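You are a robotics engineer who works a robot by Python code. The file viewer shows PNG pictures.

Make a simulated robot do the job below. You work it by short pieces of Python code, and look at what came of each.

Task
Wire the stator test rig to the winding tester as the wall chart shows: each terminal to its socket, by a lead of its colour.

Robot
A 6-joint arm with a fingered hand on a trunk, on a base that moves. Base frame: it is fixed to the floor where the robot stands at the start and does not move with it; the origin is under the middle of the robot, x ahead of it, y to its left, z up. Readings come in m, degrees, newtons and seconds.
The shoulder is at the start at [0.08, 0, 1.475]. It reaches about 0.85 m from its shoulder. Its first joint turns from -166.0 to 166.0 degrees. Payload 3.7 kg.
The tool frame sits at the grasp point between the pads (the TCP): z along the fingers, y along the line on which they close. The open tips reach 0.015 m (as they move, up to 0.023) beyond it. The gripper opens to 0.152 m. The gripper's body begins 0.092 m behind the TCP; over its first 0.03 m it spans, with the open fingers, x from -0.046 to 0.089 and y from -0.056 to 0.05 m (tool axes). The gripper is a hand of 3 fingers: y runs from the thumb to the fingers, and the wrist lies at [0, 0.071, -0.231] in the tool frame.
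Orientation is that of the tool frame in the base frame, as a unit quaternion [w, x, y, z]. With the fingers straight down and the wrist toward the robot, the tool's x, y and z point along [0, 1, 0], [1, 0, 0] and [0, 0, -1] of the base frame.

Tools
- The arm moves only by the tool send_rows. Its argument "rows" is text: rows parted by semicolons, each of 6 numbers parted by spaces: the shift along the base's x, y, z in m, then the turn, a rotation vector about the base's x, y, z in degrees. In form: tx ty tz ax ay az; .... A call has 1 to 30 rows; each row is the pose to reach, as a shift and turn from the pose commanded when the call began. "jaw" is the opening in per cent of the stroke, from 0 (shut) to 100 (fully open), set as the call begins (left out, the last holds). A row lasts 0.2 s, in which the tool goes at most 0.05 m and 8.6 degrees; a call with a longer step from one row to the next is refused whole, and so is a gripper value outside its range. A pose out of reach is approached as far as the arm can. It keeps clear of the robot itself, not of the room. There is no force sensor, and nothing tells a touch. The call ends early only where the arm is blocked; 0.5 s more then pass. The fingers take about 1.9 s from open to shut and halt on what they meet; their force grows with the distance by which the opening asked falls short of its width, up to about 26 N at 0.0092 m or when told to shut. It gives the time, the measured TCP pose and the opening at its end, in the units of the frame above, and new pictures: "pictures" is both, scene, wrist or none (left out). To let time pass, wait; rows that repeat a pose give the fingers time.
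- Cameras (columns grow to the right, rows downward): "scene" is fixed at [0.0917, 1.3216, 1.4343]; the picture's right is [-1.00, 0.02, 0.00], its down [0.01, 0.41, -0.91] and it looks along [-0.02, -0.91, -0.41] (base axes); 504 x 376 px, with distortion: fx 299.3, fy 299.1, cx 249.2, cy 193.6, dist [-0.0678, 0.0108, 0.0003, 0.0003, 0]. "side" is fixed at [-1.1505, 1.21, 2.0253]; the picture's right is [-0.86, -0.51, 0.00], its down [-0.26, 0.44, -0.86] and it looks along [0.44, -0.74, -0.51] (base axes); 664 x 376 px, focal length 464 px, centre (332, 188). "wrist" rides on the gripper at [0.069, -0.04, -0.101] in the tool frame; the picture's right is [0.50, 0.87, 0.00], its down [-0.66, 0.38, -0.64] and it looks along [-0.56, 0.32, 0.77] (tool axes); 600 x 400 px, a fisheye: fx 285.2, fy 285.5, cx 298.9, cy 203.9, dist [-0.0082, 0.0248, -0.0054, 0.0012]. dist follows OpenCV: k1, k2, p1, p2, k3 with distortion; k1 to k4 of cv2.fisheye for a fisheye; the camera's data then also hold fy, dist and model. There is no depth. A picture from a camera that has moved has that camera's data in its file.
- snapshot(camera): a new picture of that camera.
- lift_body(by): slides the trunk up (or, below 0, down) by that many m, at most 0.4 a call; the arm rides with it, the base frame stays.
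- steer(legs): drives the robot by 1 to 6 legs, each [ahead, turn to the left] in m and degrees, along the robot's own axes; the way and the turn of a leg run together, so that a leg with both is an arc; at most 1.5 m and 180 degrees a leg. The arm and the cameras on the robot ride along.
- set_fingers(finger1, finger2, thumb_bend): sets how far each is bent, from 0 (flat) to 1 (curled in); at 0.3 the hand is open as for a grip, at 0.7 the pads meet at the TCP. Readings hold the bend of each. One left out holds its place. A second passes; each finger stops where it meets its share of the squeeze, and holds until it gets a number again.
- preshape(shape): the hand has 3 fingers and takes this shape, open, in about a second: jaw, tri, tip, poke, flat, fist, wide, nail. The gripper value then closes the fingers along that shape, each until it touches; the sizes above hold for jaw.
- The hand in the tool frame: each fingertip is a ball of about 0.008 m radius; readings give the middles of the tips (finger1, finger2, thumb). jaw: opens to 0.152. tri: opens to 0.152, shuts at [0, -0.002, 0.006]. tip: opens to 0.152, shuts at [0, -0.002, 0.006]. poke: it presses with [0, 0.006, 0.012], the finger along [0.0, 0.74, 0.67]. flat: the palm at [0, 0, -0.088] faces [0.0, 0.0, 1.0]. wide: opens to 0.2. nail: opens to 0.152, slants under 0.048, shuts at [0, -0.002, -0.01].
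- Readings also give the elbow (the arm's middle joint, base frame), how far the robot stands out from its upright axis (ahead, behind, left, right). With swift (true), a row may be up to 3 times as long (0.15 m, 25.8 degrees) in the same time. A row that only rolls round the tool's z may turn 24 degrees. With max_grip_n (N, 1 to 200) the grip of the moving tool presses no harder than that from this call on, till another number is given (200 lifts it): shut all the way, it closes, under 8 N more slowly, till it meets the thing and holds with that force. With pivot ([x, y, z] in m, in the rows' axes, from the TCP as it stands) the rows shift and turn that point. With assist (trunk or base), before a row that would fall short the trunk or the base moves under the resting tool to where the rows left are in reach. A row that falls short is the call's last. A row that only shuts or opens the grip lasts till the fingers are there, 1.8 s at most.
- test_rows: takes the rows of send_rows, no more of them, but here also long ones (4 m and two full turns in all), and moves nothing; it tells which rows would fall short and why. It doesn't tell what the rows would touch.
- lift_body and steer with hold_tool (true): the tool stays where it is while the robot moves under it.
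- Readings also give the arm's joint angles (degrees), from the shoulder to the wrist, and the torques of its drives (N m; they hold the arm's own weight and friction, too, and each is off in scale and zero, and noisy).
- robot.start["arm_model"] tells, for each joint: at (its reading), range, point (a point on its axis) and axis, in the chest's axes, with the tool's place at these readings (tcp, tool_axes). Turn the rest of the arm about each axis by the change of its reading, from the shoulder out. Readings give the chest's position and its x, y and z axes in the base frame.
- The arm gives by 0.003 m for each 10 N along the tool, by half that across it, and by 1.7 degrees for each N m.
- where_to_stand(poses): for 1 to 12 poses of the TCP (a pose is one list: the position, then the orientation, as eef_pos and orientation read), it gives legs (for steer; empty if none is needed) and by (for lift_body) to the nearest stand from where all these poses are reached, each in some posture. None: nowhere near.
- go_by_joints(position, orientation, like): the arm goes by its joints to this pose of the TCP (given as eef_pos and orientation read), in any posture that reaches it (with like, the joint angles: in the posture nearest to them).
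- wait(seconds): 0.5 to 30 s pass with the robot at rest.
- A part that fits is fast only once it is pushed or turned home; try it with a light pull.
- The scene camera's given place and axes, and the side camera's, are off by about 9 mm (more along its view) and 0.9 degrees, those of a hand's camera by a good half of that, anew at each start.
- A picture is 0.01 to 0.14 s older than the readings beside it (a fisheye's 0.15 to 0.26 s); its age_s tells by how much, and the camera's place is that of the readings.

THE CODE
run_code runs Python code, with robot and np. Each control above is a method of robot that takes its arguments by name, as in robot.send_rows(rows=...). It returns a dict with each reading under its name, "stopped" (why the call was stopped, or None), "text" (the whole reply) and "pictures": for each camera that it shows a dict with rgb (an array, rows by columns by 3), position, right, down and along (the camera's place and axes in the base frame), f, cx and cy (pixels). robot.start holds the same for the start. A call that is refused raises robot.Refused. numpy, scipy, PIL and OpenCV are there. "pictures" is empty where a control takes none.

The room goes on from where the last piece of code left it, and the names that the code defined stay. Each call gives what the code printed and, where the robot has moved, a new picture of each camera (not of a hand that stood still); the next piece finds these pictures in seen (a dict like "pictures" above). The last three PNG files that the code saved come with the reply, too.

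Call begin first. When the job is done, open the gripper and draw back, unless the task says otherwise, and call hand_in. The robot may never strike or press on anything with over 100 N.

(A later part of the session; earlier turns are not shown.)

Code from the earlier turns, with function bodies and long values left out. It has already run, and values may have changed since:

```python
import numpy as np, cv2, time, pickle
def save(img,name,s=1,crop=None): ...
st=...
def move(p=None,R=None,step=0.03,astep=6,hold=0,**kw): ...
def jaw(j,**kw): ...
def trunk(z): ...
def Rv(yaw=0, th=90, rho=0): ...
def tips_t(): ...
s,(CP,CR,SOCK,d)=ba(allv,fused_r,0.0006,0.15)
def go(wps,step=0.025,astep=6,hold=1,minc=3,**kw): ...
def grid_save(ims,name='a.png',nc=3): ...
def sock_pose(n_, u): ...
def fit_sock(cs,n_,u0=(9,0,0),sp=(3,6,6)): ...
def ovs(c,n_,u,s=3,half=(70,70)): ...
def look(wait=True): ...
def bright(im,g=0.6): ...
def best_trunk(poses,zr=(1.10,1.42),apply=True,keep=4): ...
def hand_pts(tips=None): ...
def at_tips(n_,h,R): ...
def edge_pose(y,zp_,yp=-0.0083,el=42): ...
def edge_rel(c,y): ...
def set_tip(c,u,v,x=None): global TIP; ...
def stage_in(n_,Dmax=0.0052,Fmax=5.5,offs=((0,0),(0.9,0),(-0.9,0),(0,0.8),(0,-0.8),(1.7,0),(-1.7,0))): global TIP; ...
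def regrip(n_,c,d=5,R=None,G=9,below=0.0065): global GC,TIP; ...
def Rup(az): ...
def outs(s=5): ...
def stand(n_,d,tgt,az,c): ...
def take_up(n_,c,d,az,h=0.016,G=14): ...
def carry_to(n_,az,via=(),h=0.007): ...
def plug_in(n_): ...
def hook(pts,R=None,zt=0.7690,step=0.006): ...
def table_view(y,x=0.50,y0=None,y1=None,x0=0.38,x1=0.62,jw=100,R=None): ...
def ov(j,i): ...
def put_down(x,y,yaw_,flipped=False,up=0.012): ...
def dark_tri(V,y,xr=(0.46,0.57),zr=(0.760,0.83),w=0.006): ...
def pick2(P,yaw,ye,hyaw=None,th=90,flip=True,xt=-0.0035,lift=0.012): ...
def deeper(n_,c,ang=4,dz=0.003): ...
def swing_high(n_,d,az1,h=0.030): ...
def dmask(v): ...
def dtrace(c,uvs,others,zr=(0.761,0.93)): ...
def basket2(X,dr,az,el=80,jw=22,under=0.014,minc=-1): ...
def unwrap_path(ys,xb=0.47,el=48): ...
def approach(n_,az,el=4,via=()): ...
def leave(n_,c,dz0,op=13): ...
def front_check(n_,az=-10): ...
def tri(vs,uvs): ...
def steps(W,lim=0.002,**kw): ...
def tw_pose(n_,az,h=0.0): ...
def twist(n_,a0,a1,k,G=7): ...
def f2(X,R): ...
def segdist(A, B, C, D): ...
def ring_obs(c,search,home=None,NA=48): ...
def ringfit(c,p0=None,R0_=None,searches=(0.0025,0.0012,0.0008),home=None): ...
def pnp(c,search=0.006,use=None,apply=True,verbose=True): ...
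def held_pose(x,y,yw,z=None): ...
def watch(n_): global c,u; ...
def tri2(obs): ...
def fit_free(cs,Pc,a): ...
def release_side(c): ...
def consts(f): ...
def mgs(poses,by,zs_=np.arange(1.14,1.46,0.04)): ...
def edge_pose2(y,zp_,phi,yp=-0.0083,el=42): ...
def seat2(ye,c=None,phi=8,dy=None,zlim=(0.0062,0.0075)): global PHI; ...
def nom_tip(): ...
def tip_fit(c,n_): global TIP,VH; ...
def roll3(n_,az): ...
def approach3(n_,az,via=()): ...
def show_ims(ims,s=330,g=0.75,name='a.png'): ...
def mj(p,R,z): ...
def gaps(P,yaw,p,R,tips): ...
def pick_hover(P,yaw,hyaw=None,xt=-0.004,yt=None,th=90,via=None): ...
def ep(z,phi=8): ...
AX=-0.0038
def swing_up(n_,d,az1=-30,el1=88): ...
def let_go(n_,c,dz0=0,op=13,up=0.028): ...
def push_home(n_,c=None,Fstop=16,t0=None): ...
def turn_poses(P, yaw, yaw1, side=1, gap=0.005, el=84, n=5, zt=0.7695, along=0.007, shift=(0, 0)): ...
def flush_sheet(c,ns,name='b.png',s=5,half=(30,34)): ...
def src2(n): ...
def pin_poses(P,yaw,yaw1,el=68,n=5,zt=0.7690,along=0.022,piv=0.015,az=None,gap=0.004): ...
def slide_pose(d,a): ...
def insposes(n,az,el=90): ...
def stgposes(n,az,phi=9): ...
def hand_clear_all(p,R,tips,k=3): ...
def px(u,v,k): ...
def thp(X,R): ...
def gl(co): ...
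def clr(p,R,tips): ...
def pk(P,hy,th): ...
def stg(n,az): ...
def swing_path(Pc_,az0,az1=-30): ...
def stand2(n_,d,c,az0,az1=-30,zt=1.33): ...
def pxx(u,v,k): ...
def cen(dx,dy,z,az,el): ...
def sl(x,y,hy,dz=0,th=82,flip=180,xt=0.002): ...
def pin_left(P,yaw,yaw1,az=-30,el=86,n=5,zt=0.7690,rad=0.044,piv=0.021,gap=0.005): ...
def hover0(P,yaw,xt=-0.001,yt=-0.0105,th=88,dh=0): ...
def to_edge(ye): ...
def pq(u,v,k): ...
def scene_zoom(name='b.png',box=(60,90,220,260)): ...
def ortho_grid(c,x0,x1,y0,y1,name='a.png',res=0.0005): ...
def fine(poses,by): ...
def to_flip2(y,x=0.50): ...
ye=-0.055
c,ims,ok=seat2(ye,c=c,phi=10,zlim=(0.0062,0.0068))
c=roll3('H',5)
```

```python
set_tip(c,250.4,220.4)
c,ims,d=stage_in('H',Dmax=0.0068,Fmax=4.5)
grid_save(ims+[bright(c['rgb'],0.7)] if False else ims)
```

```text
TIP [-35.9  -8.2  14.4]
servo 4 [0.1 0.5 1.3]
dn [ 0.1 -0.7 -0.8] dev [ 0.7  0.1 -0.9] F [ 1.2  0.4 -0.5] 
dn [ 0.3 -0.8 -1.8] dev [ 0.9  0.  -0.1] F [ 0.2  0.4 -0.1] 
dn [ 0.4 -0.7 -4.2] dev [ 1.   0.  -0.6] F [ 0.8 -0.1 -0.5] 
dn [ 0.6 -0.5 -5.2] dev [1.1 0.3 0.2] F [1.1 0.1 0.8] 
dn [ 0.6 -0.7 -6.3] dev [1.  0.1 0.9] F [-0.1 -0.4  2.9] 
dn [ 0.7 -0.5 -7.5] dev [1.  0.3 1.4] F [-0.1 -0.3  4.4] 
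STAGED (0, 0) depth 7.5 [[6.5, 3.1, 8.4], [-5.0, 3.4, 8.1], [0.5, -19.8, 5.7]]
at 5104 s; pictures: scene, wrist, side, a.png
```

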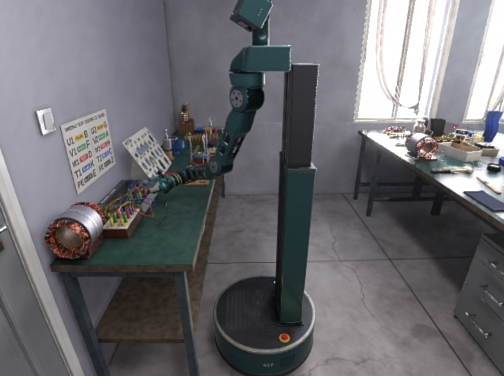

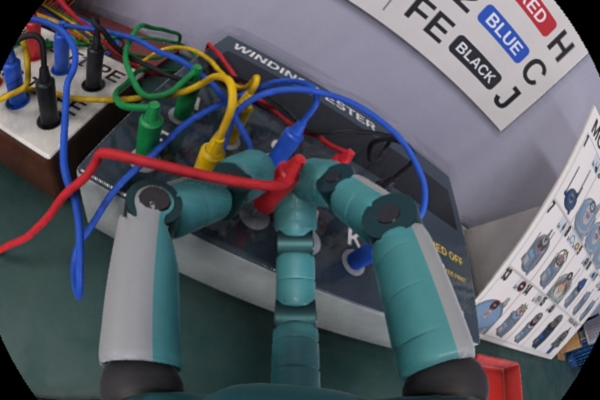

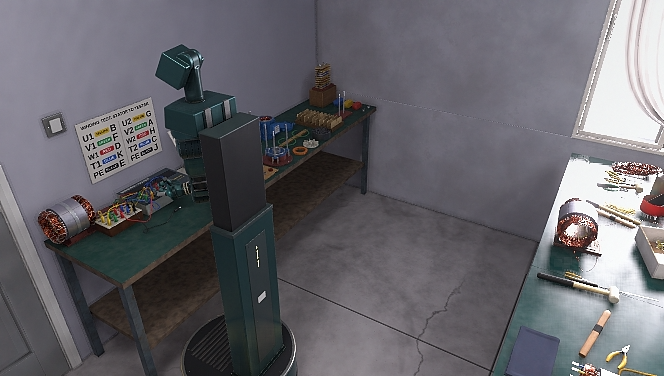

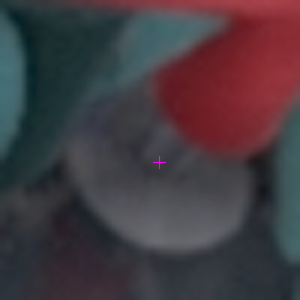

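```python
for n in ['swing_path','release_side','at_tips','insposes','fine','best_trunk','Rv','Rz']:
    try: print(src2(n))
    except Exception as e: print(n,e)
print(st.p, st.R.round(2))
Pq,a=sock_pose('H',(7,0,0)); 
for az1 in (-30,-45):
    Wq=swing_path(Pq,5,az1)
    print(az1,[ (w[0].round(3)) for w in Wq])
    print(best_trunk(insposes('H',az1)))
save(bright(cv2.resize(c['rgb'][60:300,0:420],None,fx=2.5,fy=2.5,interpolation=cv2.INTER_CUBIC),0.7),'a.png')
```

```text
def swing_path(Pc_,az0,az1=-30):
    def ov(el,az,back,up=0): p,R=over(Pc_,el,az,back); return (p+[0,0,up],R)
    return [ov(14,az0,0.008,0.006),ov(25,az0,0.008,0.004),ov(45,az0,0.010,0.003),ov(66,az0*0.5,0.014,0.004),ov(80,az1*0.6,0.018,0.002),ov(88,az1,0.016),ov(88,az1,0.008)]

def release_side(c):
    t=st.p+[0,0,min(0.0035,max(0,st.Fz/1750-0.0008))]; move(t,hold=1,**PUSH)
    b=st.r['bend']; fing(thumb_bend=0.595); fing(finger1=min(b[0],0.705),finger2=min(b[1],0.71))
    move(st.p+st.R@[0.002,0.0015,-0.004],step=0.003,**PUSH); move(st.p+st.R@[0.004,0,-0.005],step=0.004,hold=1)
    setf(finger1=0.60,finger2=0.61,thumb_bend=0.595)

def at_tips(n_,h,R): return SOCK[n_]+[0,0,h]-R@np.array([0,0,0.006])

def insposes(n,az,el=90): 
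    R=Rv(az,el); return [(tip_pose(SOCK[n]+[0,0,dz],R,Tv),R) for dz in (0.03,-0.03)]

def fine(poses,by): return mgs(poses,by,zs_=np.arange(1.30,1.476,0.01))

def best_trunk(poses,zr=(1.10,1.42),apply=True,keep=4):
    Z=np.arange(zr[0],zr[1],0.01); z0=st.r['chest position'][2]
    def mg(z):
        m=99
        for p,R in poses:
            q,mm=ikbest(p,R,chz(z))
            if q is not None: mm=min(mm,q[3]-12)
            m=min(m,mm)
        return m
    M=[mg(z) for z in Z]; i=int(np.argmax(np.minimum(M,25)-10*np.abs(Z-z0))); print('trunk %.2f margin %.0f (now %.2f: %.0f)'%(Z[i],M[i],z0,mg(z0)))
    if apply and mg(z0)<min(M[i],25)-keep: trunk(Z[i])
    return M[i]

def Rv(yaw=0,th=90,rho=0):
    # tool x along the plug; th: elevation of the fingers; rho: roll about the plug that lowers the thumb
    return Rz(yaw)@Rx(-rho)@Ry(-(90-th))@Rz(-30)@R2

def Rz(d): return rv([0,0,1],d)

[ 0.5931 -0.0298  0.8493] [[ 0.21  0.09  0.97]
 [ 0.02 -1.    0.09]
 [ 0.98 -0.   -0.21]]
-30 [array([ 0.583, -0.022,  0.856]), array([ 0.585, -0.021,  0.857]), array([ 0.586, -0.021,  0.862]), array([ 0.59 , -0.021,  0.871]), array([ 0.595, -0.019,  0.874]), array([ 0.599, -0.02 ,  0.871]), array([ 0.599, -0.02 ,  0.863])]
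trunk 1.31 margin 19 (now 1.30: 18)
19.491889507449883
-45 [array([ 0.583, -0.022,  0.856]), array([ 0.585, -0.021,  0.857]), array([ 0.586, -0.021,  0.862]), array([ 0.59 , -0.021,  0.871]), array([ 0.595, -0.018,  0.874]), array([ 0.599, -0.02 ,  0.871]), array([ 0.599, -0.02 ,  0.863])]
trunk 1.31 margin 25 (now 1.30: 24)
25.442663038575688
at 5104 s; pictures: a.png
```

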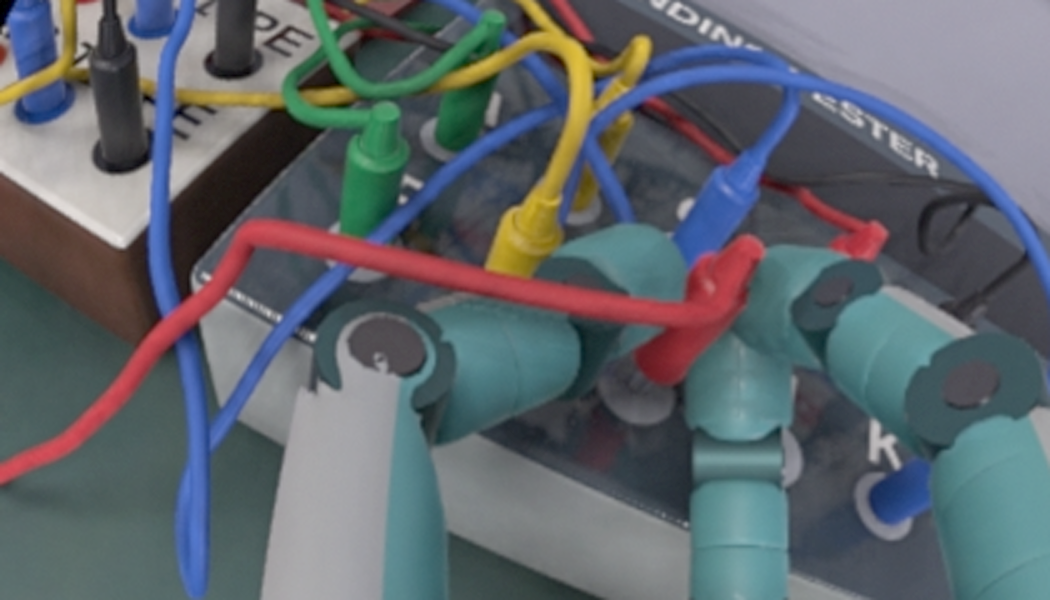

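```python
print(src2('over'))
release_side(c)
cs=[look()]; pnp(cs[0],verbose=False)
move(st.p+[-0.010,0,0.002],step=0.004,hold=1); cs.append(look()); pnp(cs[1],verbose=False)
print(tips_t())
grid_save([bright(cv2.resize(x['rgb'][80:300,60:400],None,fx=2,fy=2,interpolation=cv2.INTER_CUBIC),0.7) for x in cs])
for az in (-30,-45): print(az,Rv(az,90).round(2))
```

```text
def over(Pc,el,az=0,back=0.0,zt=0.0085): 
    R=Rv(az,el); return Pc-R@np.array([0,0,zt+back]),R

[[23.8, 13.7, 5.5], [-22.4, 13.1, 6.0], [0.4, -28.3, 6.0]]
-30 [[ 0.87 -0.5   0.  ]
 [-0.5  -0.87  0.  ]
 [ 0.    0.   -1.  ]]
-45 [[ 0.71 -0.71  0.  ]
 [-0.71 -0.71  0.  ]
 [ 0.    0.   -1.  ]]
at 5114 s; pictures: scene, wrist, side, a.png
```

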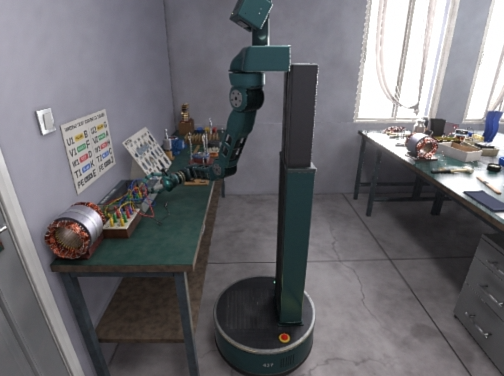

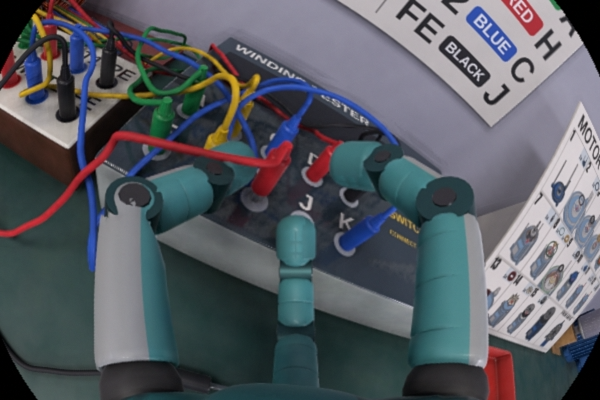

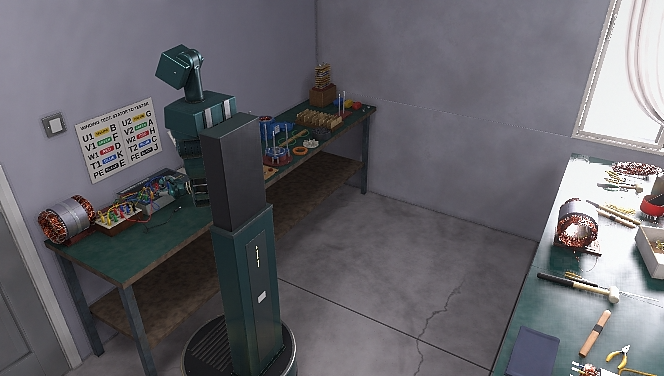

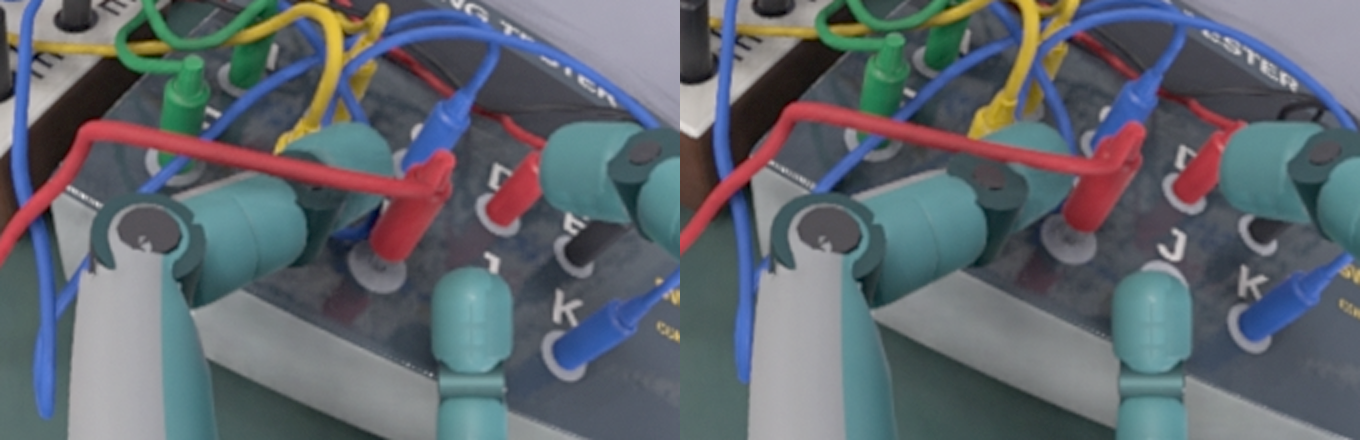

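```python
move(st.p+[-0.012,-0.002,0.002],step=0.004,hold=1); cs.append(look()); pnp(cs[-1],verbose=False)
move(st.p+[-0.014,-0.004,0.003],step=0.004,hold=1); cs.append(look()); pnp(cs[-1],verbose=False)
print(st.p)
for n in ['tri','trace','survey2','vsave']: print(src2(n))
grid_save([bright(cv2.resize(x['rgb'][60:280,40:380],None,fx=2,fy=2,interpolation=cv2.INTER_CUBIC),0.7) for x in cs[-2:]])
```

```text
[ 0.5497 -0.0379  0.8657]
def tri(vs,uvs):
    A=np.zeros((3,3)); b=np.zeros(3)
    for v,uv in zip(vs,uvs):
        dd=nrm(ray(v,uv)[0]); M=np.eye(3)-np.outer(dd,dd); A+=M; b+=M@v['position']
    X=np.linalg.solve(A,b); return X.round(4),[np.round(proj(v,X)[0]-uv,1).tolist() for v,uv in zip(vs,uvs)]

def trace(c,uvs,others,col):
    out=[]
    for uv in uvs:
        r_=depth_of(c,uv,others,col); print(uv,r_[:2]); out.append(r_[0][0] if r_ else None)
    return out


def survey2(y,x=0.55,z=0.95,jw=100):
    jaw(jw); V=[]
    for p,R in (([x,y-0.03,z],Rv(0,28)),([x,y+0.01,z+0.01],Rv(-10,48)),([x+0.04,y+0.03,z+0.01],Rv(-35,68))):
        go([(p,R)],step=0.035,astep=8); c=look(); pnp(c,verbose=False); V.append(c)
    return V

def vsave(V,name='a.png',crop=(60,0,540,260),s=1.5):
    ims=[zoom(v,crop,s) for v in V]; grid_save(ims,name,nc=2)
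at 5117 s; pictures: scene, wrist, side, a.png
```

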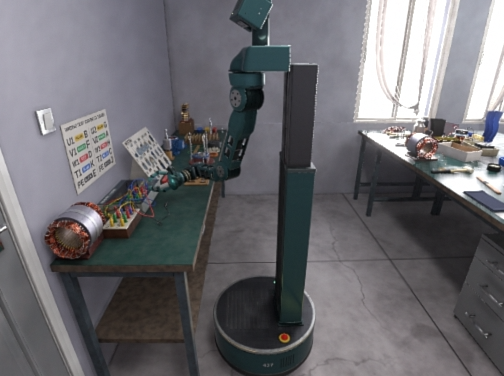

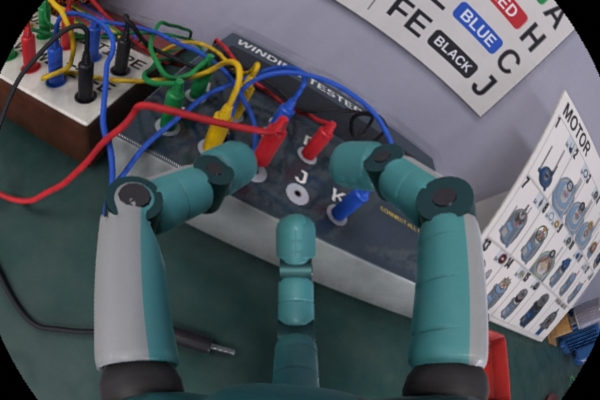

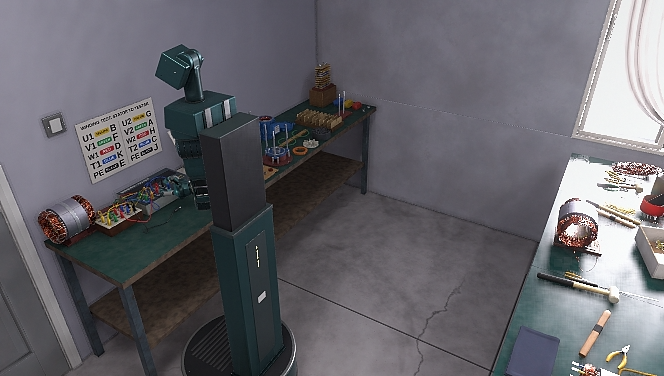

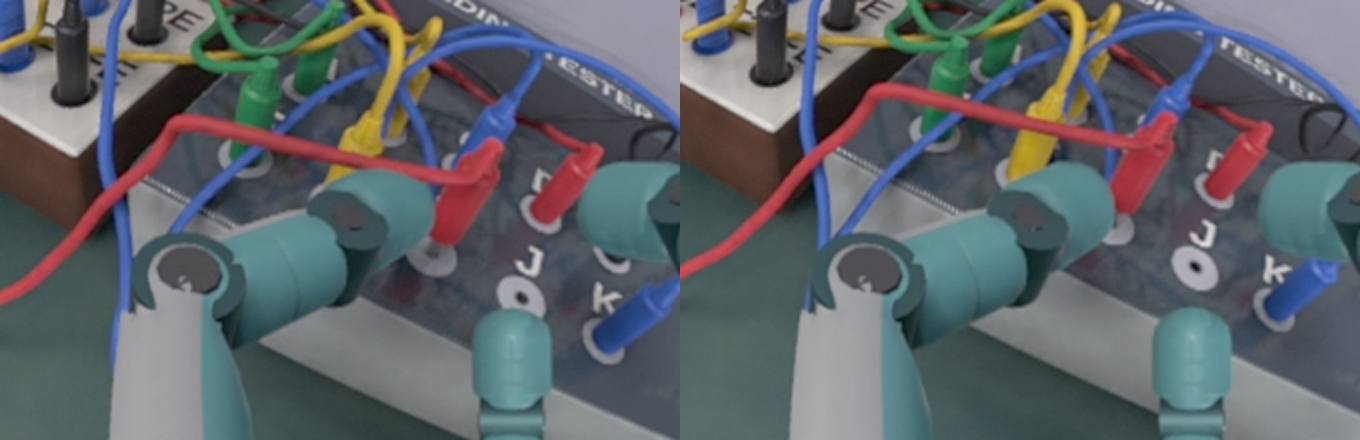

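```python
go([([0.542,-0.04,0.885],Rv(5,18)),([0.55,-0.04,0.905],Rv(0,35))],step=0.01,astep=5,minc=0); v1=look(); pnp(v1,verbose=False)
go([([0.57,-0.035,0.915],Rv(-15,62))],step=0.01,astep=5,minc=0); v2=look(); pnp(v2,verbose=False)
go([([0.595,-0.022,0.912],Rv(-40,86))],step=0.01,astep=5,minc=0); v3=look(); pnp(v3,verbose=False)
u,s_=fit_sock([cs[1],v1,v2,v3],'H',u0=(7,0,0),sp=(1.5,4,4)); print(u,s_)
grid_save([bright(cv2.resize(x['rgb'][60:300,100:440],None,fx=2,fy=2,interpolation=cv2.INTER_CUBIC),0.7) for x in (v1,v2,v3)],nc=2)
```

```text
[ 6.7558 -0.6607  2.6688] 2.826749734939855
at 5124 s; pictures: scene, wrist, side, a.png
```

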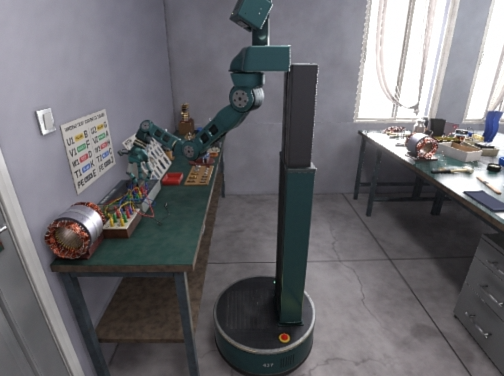

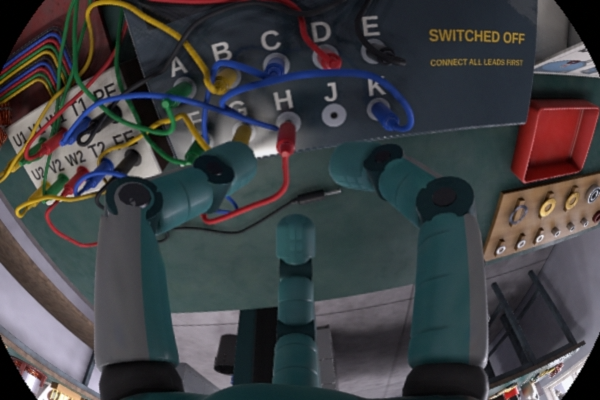

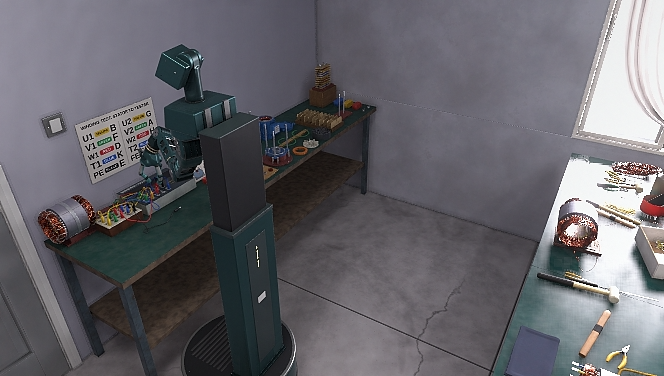

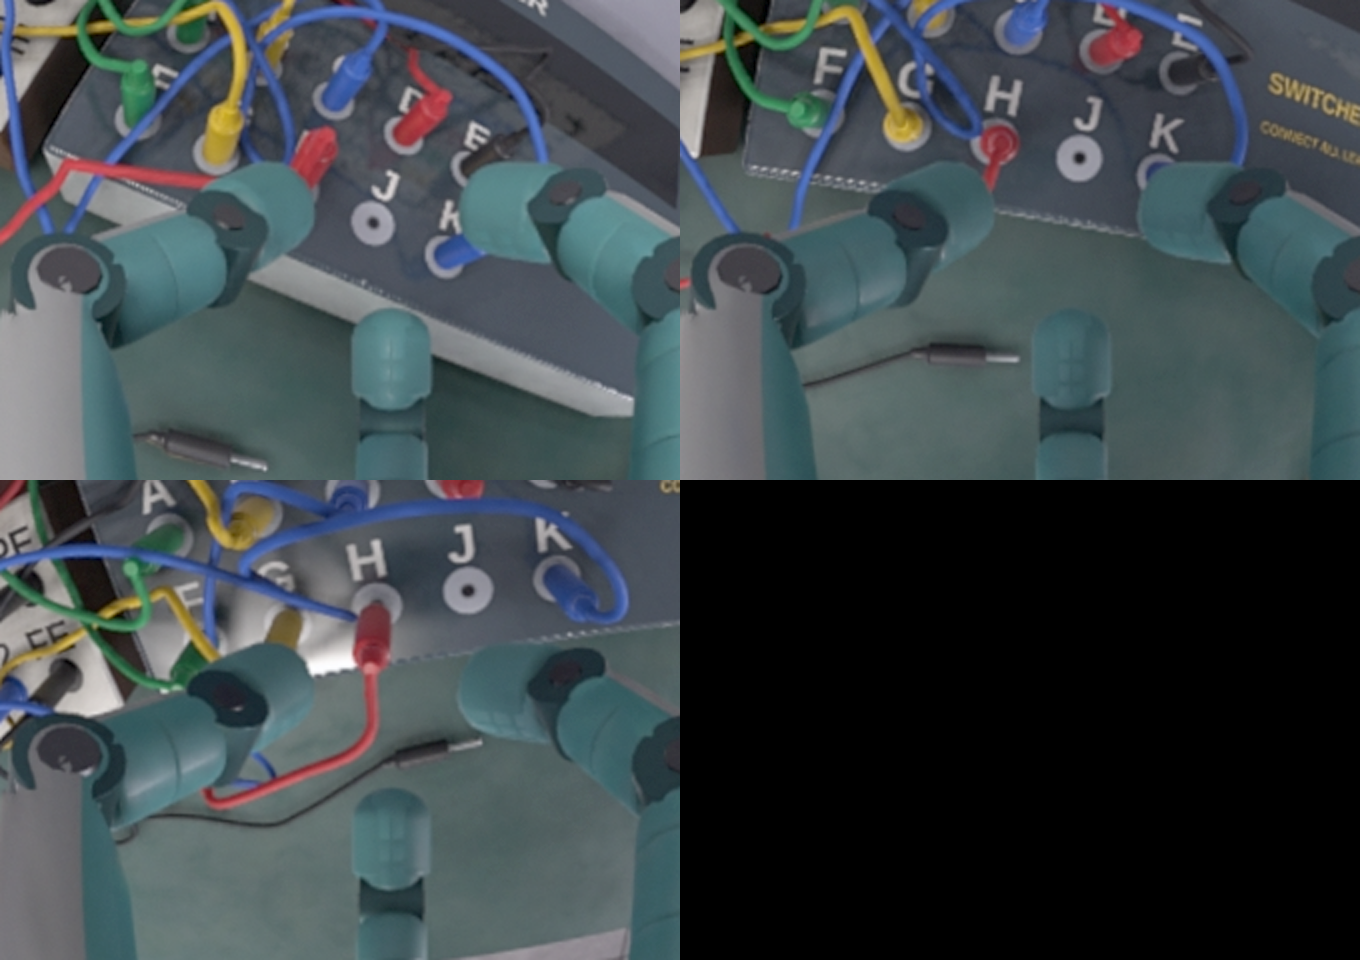

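```python
def px(x,y,ox,oy): return [ox+x/2-0.25,oy+y/2-0.25]
# relief top, kink1, kink2 in cs[2] (crop 40,60), v1, v3 (crop 100,60)
top=tri([cs[2],v1,v3],[px(490,148,40,60),px(322,133,100,60),px(372,668-480,100,60)]); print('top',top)
k1=tri([cs[2],cs[3],v3],[px(468,178,40,60),px(1140-680,141,40,60),px(366,750-480,100,60)]); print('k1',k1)
k2=tri([cs[2],v1,v3],[px(178,122,40,60),px(68,168,100,60),px(213,802-480,100,60)]); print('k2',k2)
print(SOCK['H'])
for az in (10,0,-10,-20,-60,-75,-90):
    print(az,end=' '); best_trunk(insposes('H',az),zr=(1.15,1.47),apply=False)
print(src2('hand_clear_all')); print(src2('gaps'))
```

```text
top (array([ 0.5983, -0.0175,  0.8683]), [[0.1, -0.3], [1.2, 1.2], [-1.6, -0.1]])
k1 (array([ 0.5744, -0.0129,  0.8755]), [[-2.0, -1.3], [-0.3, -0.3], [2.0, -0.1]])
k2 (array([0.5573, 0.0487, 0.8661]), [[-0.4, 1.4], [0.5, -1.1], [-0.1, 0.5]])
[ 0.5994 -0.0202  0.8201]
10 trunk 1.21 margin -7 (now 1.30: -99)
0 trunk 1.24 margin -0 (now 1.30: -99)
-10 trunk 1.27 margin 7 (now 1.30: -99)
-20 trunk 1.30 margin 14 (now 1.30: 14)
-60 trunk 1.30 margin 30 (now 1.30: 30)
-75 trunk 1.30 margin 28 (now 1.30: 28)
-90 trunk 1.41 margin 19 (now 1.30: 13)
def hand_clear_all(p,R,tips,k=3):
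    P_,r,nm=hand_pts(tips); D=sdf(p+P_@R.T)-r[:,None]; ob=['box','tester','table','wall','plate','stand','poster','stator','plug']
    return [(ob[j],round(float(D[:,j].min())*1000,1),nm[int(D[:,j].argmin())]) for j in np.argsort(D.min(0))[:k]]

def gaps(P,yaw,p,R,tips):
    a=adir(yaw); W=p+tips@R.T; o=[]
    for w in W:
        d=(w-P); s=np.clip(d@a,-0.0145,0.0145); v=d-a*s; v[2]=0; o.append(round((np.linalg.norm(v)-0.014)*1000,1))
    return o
at 5124 s; pictures: none, as the robot has not moved
```

```python
print(src2('hand_pts'))
cabp=np.array([top[0],k1[0],k2[0]])
cab=np.vstack([cabp[0]+(cabp[1]-cabp[0])*t for t in np.linspace(0.2,1,12)]+[cabp[1]+(cabp[2]-cabp[1])*t for t in np.linspace(0,1,25)])
def tipsr(r): return np.array([[r*0.866,r*0.5-0.002,0.006],[-r*0.866,r*0.5-0.002,0.006],[0,-r-0.002,0.006]])
def cabclear(p,R,tips):
    P_,r,nm=hand_pts(tips); W=p+P_@R.T; D=np.linalg.norm(W[:,None]-cab[None],axis=2)-r[:,None]-0.002
    i,j=np.unravel_index(D.argmin(),D.shape); return round(D.min()*1000,1),nm[i],j
for az in (-15,-20,-25,-30,-75,-90):
    R=Rv(az,90); o=[]
    for r_,dy in ((0.026,0),(0.026,-0.005),(0.02,0),(0.02,-0.003)):
        o.append(min(cabclear(at_tips('H',0.0343+h,R)+[0,dy+0.002,0],R,tipsr(r_)) for h in np.arange(0,0.04,0.003)))
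    print(az,o,'closed',cabclear(at_tips('H',0.0343,R)+[0,0.002,0],R,tipsr(0.0135)))
```

```text
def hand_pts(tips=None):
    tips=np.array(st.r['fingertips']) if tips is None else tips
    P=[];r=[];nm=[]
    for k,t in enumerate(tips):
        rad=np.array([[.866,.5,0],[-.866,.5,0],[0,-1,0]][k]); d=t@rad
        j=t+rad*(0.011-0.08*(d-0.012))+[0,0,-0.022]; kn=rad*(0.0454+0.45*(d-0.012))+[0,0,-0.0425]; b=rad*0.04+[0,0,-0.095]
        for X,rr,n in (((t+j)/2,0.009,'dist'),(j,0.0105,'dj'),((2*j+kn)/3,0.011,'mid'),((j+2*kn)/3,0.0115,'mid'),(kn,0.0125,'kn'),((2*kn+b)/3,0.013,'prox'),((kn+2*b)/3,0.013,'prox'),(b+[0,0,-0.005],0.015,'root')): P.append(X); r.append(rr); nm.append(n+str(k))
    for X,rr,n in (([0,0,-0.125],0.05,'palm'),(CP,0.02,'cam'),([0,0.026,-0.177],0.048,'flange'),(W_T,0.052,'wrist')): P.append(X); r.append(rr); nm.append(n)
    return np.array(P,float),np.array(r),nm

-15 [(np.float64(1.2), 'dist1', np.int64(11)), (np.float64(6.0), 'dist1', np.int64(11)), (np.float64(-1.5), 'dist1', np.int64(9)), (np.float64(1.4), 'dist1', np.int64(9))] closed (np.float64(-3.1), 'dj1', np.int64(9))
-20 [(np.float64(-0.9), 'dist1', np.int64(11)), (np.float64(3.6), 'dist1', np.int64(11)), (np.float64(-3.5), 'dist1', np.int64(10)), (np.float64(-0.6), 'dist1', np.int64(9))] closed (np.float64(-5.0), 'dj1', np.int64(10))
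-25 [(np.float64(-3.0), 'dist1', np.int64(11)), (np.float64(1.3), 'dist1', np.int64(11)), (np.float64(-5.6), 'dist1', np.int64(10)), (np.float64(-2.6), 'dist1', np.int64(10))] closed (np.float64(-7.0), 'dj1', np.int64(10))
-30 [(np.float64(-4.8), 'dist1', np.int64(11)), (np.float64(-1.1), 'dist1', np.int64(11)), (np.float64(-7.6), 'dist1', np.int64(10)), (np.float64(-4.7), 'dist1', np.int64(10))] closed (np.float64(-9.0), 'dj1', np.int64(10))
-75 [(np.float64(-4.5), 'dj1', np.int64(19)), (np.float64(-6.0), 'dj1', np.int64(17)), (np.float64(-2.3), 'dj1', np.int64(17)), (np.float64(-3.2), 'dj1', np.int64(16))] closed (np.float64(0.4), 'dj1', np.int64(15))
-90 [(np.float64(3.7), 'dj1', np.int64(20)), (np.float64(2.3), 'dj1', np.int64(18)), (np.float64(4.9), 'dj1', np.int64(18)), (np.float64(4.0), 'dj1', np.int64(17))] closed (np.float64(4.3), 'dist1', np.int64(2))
at 5124 s; pictures: none, as the robot has not moved
```

```python
Rg=Rv(-20,89)
dev=v3['fp']-v3['cp']
p0=at_tips('H',0.0343,Rg)+[0,-0.002,0]-dev
go([(p0+[0,0,0.045],Rg),(p0+[0,0,0.022],Rg)],step=0.008,astep=4,minc=-2); ca=look(); pnp(ca)
go([(p0+[0,0,0.004],Rg)],step=0.005,astep=4,minc=-3); c=look(); pnp(c)
u2,s2=fit_sock([ca,c,v3],'H',u0=u,sp=(1.5,4,4)); print(u2,s2)
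grid_save([bright(ovs(x,'H',u2),0.7) for x in (ca,c)])
```

```text
pnp holes 0 ring (283, 307) true-cmd [1.  1.1 0. ] [ 0.33 -0.36 -0.4 ]
pnp holes 0 ring (236, 268) true-cmd [1.2 1.1 0.2] [ 0.32 -0.22 -0.41]
[ 6.5918 -1.3841  2.9735] 2.8854318404290824
at 5129 s; pictures: scene, wrist, side, a.png
```

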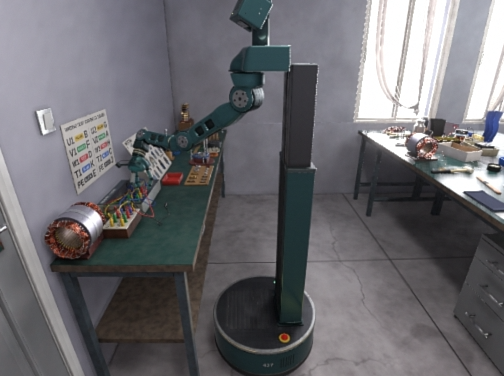

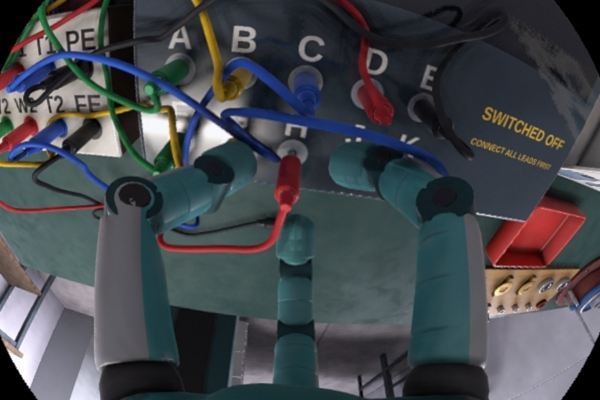

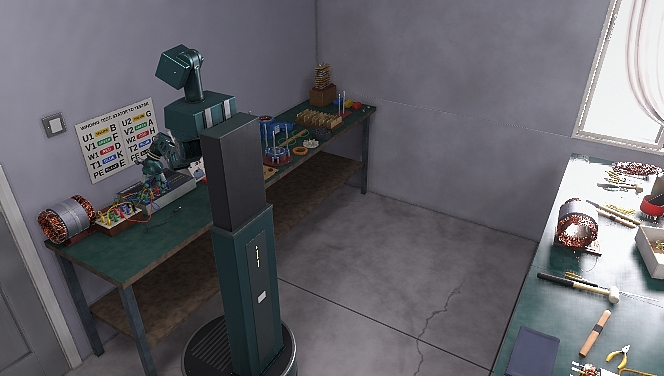

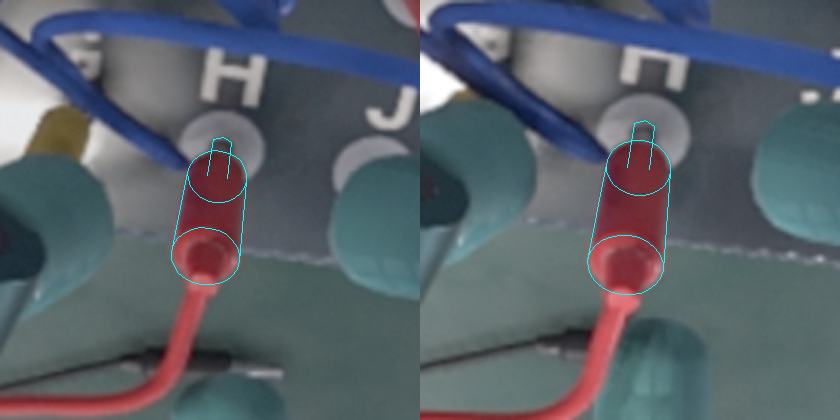

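```python
c=regrip('H',c,u2[0]-0.5,R=Rv(-21,90),G=9)
save(bright(cv2.resize(c['rgb'][100:290,170:420],None,fx=3.5,fy=3.5,interpolation=cv2.INTER_CUBIC),0.7),'a.png')
```

```text
grip off [-1.9  0.6] r 11.9 [[8.6, 5.3, 4.7], [-12.3, 6.0, 6.1], [0.4, -11.8, 5.9]]
grip off [-0.  -0.1] r 12.1 [[9.1, 5.8, 5.9], [-11.6, 6.9, 7.3], [0.4, -11.8, 5.9]]
TIP [-1.4  0.2 46.8] lean 1.3 [[9.1, 5.0, 5.1], [-12.0, 7.5, 6.0], [-0.2, -12.1, 5.6]]
at 5136 s; pictures: scene, wrist, side, a.png
```

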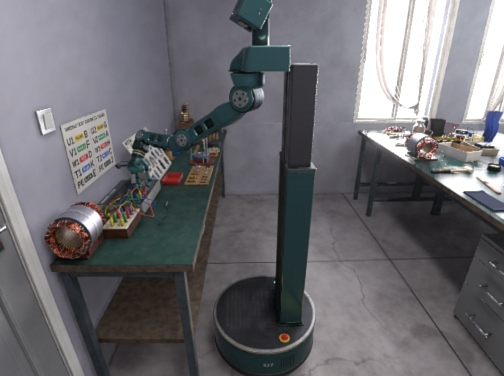

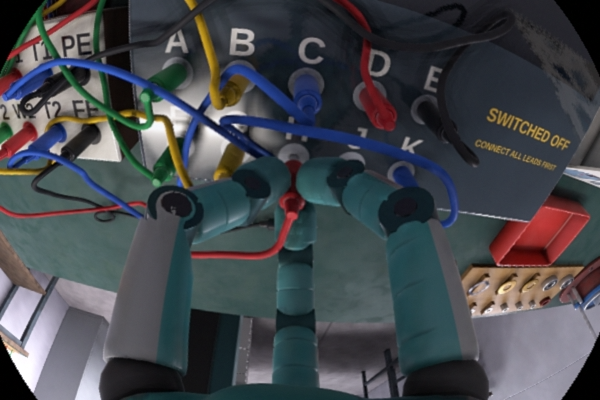

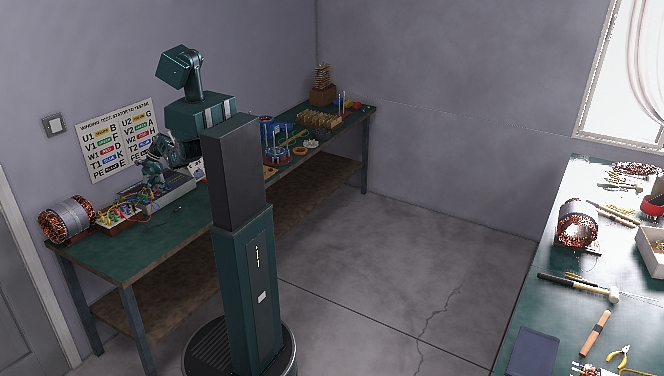

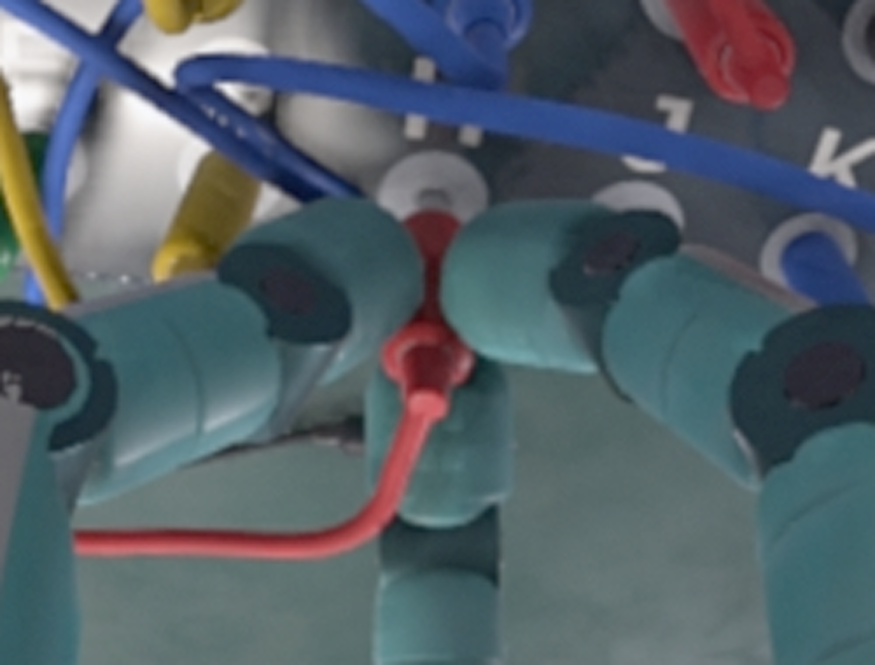

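```python
jaw(0,max_grip_n=14)
c,t0,D_,dz0=push_home('H')
save(bright(cv2.resize(c['rgb'][100:290,170:420],None,fx=3.5,fy=3.5,interpolation=cv2.INTER_CUBIC),0.7),'a.png')
```

```text
start [ 0.1 -0.1 -6. ] dev [0.6 1.2 0.1] F [-0.  -0.2  0.6] 
6.0:0N 8.3:4N 11.7:5N 12.8:8N 14.0:10N 14.7:13N 18.6:11N 19.1:12N 19.4:17N 
 (0.5,-0.1) (0.6,-0.2) (1.1,-0.4) (1.4,-0.5) (1.1,-0.5) (0.9,-0.5) (1.0,-0.5) (1.2,-0.5) [[7.6, 3.8, 4.9], [-10.7, 6.4, 5.6], [0.3, -11.0, 7.0]]
at 5148 s; pictures: scene, wrist, side, a.png
```

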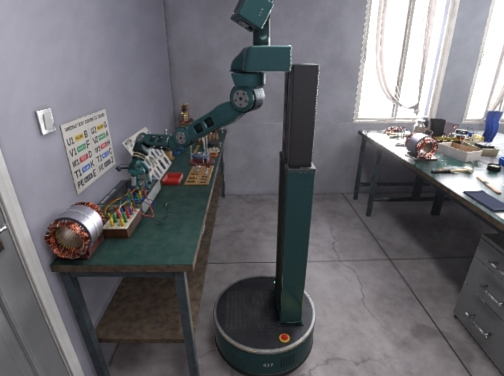

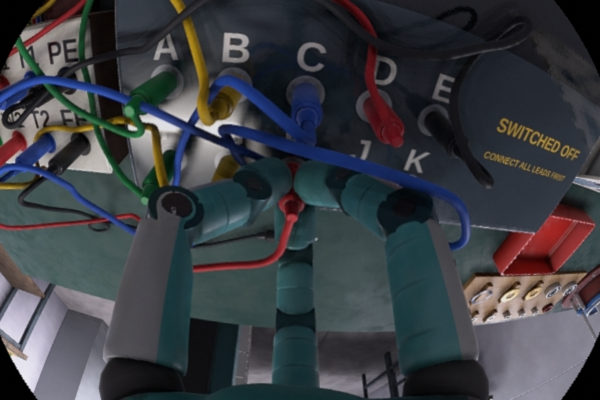

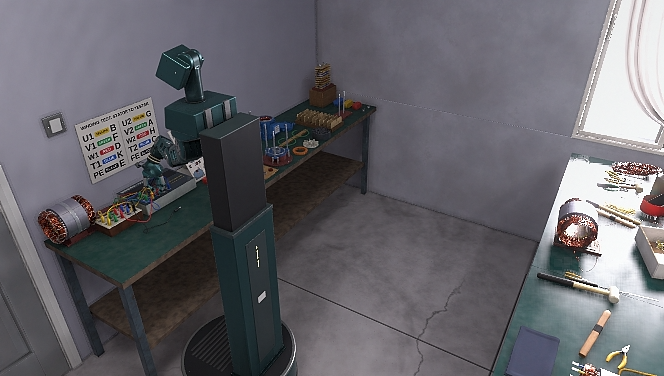

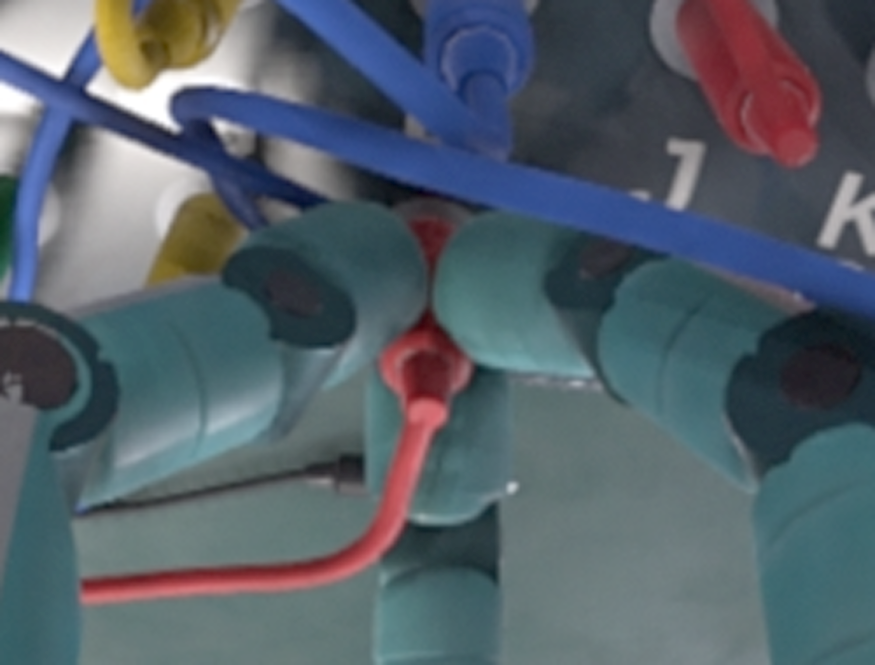

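```python
let_go('H',c,dz0,op=14,up=0.024)
move(st.p+[0,-0.003,0.02],step=0.006,hold=1)
c=front_check('H')
```

```text
pnp holes 0 ring (366, 382) true-cmd [ 1.2  1.4 -0.5] [ 0.16 -0.23 -0.23]
at 5158 s; pictures: scene, wrist, side, b.png
```

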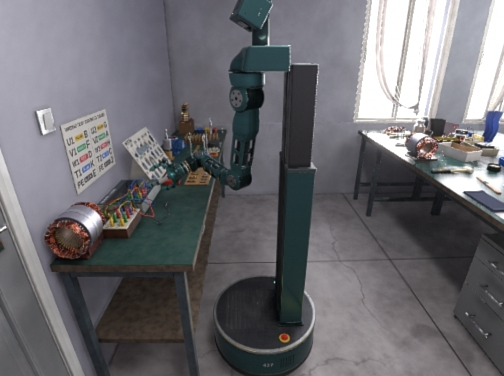

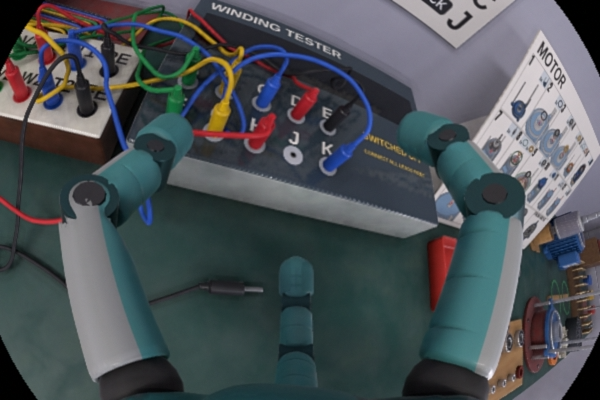

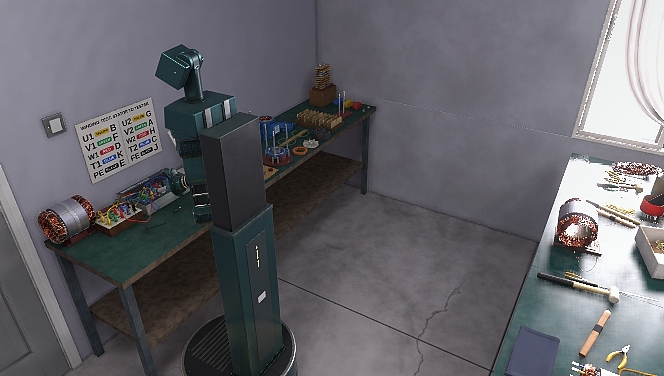

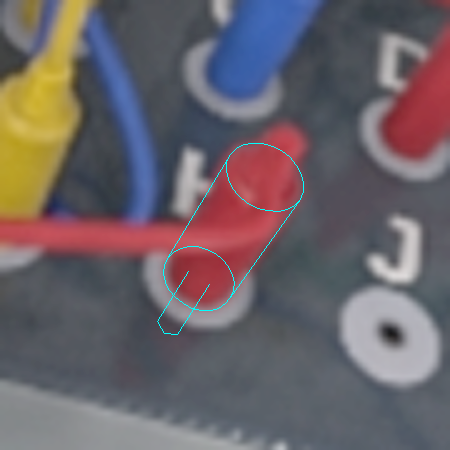

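```python
for n in ['table_view','hover0','sl','pick_close','pick_hover','to_flip2','pick_trunk','pk','to_edge','edge_path','edge_pose','rebase','mgs','stg']:
    try: print(src2(n))
    except Exception as e: print(n,e)
jaw(100)
go([([0.50,0.02,0.93],Rv(0,35))],step=0.025,astep=7,minc=0); w1=look(); pnp(w1)
go([([0.50,0.12,0.95],Rv(-5,50))],step=0.025,astep=7,minc=0); w2=look(); pnp(w2)
grid_save([bright(cv2.resize(x['rgb'],None,fx=1.6,fy=1.6,interpolation=cv2.INTER_CUBIC),0.6) for x in (w1,w2)],nc=1)
```

```text
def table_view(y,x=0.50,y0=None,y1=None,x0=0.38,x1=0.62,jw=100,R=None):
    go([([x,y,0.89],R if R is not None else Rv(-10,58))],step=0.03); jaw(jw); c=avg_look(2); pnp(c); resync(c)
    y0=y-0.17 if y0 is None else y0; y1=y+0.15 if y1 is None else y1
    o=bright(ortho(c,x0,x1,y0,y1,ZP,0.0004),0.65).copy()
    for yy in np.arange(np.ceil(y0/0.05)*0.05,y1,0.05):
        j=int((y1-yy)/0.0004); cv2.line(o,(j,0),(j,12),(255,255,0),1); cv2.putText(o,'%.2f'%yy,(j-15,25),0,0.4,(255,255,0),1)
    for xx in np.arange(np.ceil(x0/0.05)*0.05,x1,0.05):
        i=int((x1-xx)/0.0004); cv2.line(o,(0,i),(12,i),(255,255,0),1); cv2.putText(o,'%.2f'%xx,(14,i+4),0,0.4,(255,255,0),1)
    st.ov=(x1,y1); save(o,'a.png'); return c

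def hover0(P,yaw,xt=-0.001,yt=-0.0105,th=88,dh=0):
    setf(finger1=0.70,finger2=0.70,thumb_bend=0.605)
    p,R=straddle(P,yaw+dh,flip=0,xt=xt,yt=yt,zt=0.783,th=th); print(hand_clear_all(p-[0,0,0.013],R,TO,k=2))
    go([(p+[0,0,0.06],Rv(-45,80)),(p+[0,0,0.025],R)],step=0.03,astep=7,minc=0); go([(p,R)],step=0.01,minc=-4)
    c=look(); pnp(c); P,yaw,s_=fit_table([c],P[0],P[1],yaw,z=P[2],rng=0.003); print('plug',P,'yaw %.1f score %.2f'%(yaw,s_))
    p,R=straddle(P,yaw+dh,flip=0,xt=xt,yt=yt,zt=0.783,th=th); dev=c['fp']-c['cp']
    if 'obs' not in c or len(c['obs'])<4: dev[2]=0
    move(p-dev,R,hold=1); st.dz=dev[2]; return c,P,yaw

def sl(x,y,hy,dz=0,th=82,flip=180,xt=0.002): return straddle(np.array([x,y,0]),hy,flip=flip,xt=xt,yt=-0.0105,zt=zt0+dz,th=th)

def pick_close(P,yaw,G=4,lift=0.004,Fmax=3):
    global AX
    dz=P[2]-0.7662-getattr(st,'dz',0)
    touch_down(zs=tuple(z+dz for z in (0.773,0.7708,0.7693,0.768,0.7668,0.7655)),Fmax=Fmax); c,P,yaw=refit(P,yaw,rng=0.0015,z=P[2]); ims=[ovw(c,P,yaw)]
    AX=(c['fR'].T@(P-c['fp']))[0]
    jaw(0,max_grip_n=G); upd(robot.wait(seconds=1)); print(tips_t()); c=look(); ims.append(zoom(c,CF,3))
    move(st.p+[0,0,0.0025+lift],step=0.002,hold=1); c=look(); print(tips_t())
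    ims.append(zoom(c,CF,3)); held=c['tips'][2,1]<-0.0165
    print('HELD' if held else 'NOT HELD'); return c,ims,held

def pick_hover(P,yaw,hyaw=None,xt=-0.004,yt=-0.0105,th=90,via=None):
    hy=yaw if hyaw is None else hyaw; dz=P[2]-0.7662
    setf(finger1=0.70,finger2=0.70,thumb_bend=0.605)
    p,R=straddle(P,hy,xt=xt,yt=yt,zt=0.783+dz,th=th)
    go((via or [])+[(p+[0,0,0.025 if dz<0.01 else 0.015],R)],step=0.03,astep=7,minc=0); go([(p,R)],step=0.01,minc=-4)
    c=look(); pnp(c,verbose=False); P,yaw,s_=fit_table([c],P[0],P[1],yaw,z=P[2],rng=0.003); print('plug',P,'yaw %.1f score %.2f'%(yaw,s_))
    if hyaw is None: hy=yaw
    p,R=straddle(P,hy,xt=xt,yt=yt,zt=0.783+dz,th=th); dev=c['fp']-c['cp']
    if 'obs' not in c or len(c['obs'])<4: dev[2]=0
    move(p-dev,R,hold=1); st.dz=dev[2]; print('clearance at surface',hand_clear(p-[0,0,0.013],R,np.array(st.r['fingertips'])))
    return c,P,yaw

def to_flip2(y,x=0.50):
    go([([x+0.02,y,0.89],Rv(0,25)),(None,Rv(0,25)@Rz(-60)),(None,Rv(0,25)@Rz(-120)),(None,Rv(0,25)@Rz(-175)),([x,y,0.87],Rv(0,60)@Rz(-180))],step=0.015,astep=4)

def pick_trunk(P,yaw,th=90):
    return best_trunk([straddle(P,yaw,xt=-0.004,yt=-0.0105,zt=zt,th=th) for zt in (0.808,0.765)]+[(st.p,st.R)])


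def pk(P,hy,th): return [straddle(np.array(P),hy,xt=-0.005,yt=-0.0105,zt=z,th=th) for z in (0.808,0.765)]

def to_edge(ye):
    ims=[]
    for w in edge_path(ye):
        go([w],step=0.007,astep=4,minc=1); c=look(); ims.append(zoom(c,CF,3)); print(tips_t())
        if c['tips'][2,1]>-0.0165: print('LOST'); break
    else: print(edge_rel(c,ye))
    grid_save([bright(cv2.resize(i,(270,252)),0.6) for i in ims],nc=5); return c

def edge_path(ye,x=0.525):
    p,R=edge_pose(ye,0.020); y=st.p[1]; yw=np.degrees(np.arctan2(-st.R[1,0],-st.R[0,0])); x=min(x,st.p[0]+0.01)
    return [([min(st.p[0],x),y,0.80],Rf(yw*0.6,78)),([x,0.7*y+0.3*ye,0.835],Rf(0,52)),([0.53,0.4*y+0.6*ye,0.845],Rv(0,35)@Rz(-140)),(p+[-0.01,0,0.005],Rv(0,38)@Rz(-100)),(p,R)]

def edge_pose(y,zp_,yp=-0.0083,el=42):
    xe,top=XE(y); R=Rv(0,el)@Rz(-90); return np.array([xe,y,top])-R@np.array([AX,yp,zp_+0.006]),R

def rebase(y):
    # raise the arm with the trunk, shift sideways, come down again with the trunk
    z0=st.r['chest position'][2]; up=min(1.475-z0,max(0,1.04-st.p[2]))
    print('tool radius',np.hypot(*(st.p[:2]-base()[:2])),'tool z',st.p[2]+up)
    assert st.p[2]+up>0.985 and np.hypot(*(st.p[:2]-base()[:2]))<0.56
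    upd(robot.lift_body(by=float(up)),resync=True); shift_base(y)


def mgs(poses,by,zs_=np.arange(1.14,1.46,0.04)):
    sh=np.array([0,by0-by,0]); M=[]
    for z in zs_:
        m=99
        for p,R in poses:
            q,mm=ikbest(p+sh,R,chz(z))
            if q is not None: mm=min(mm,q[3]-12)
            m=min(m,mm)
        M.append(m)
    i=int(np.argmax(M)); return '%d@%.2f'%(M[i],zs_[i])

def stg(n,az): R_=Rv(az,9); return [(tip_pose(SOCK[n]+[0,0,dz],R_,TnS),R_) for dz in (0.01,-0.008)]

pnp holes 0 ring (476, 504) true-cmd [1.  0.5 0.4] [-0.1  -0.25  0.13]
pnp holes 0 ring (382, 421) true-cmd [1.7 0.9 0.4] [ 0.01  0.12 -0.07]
at 5163 s; pictures: scene, wrist, side, a.png
```

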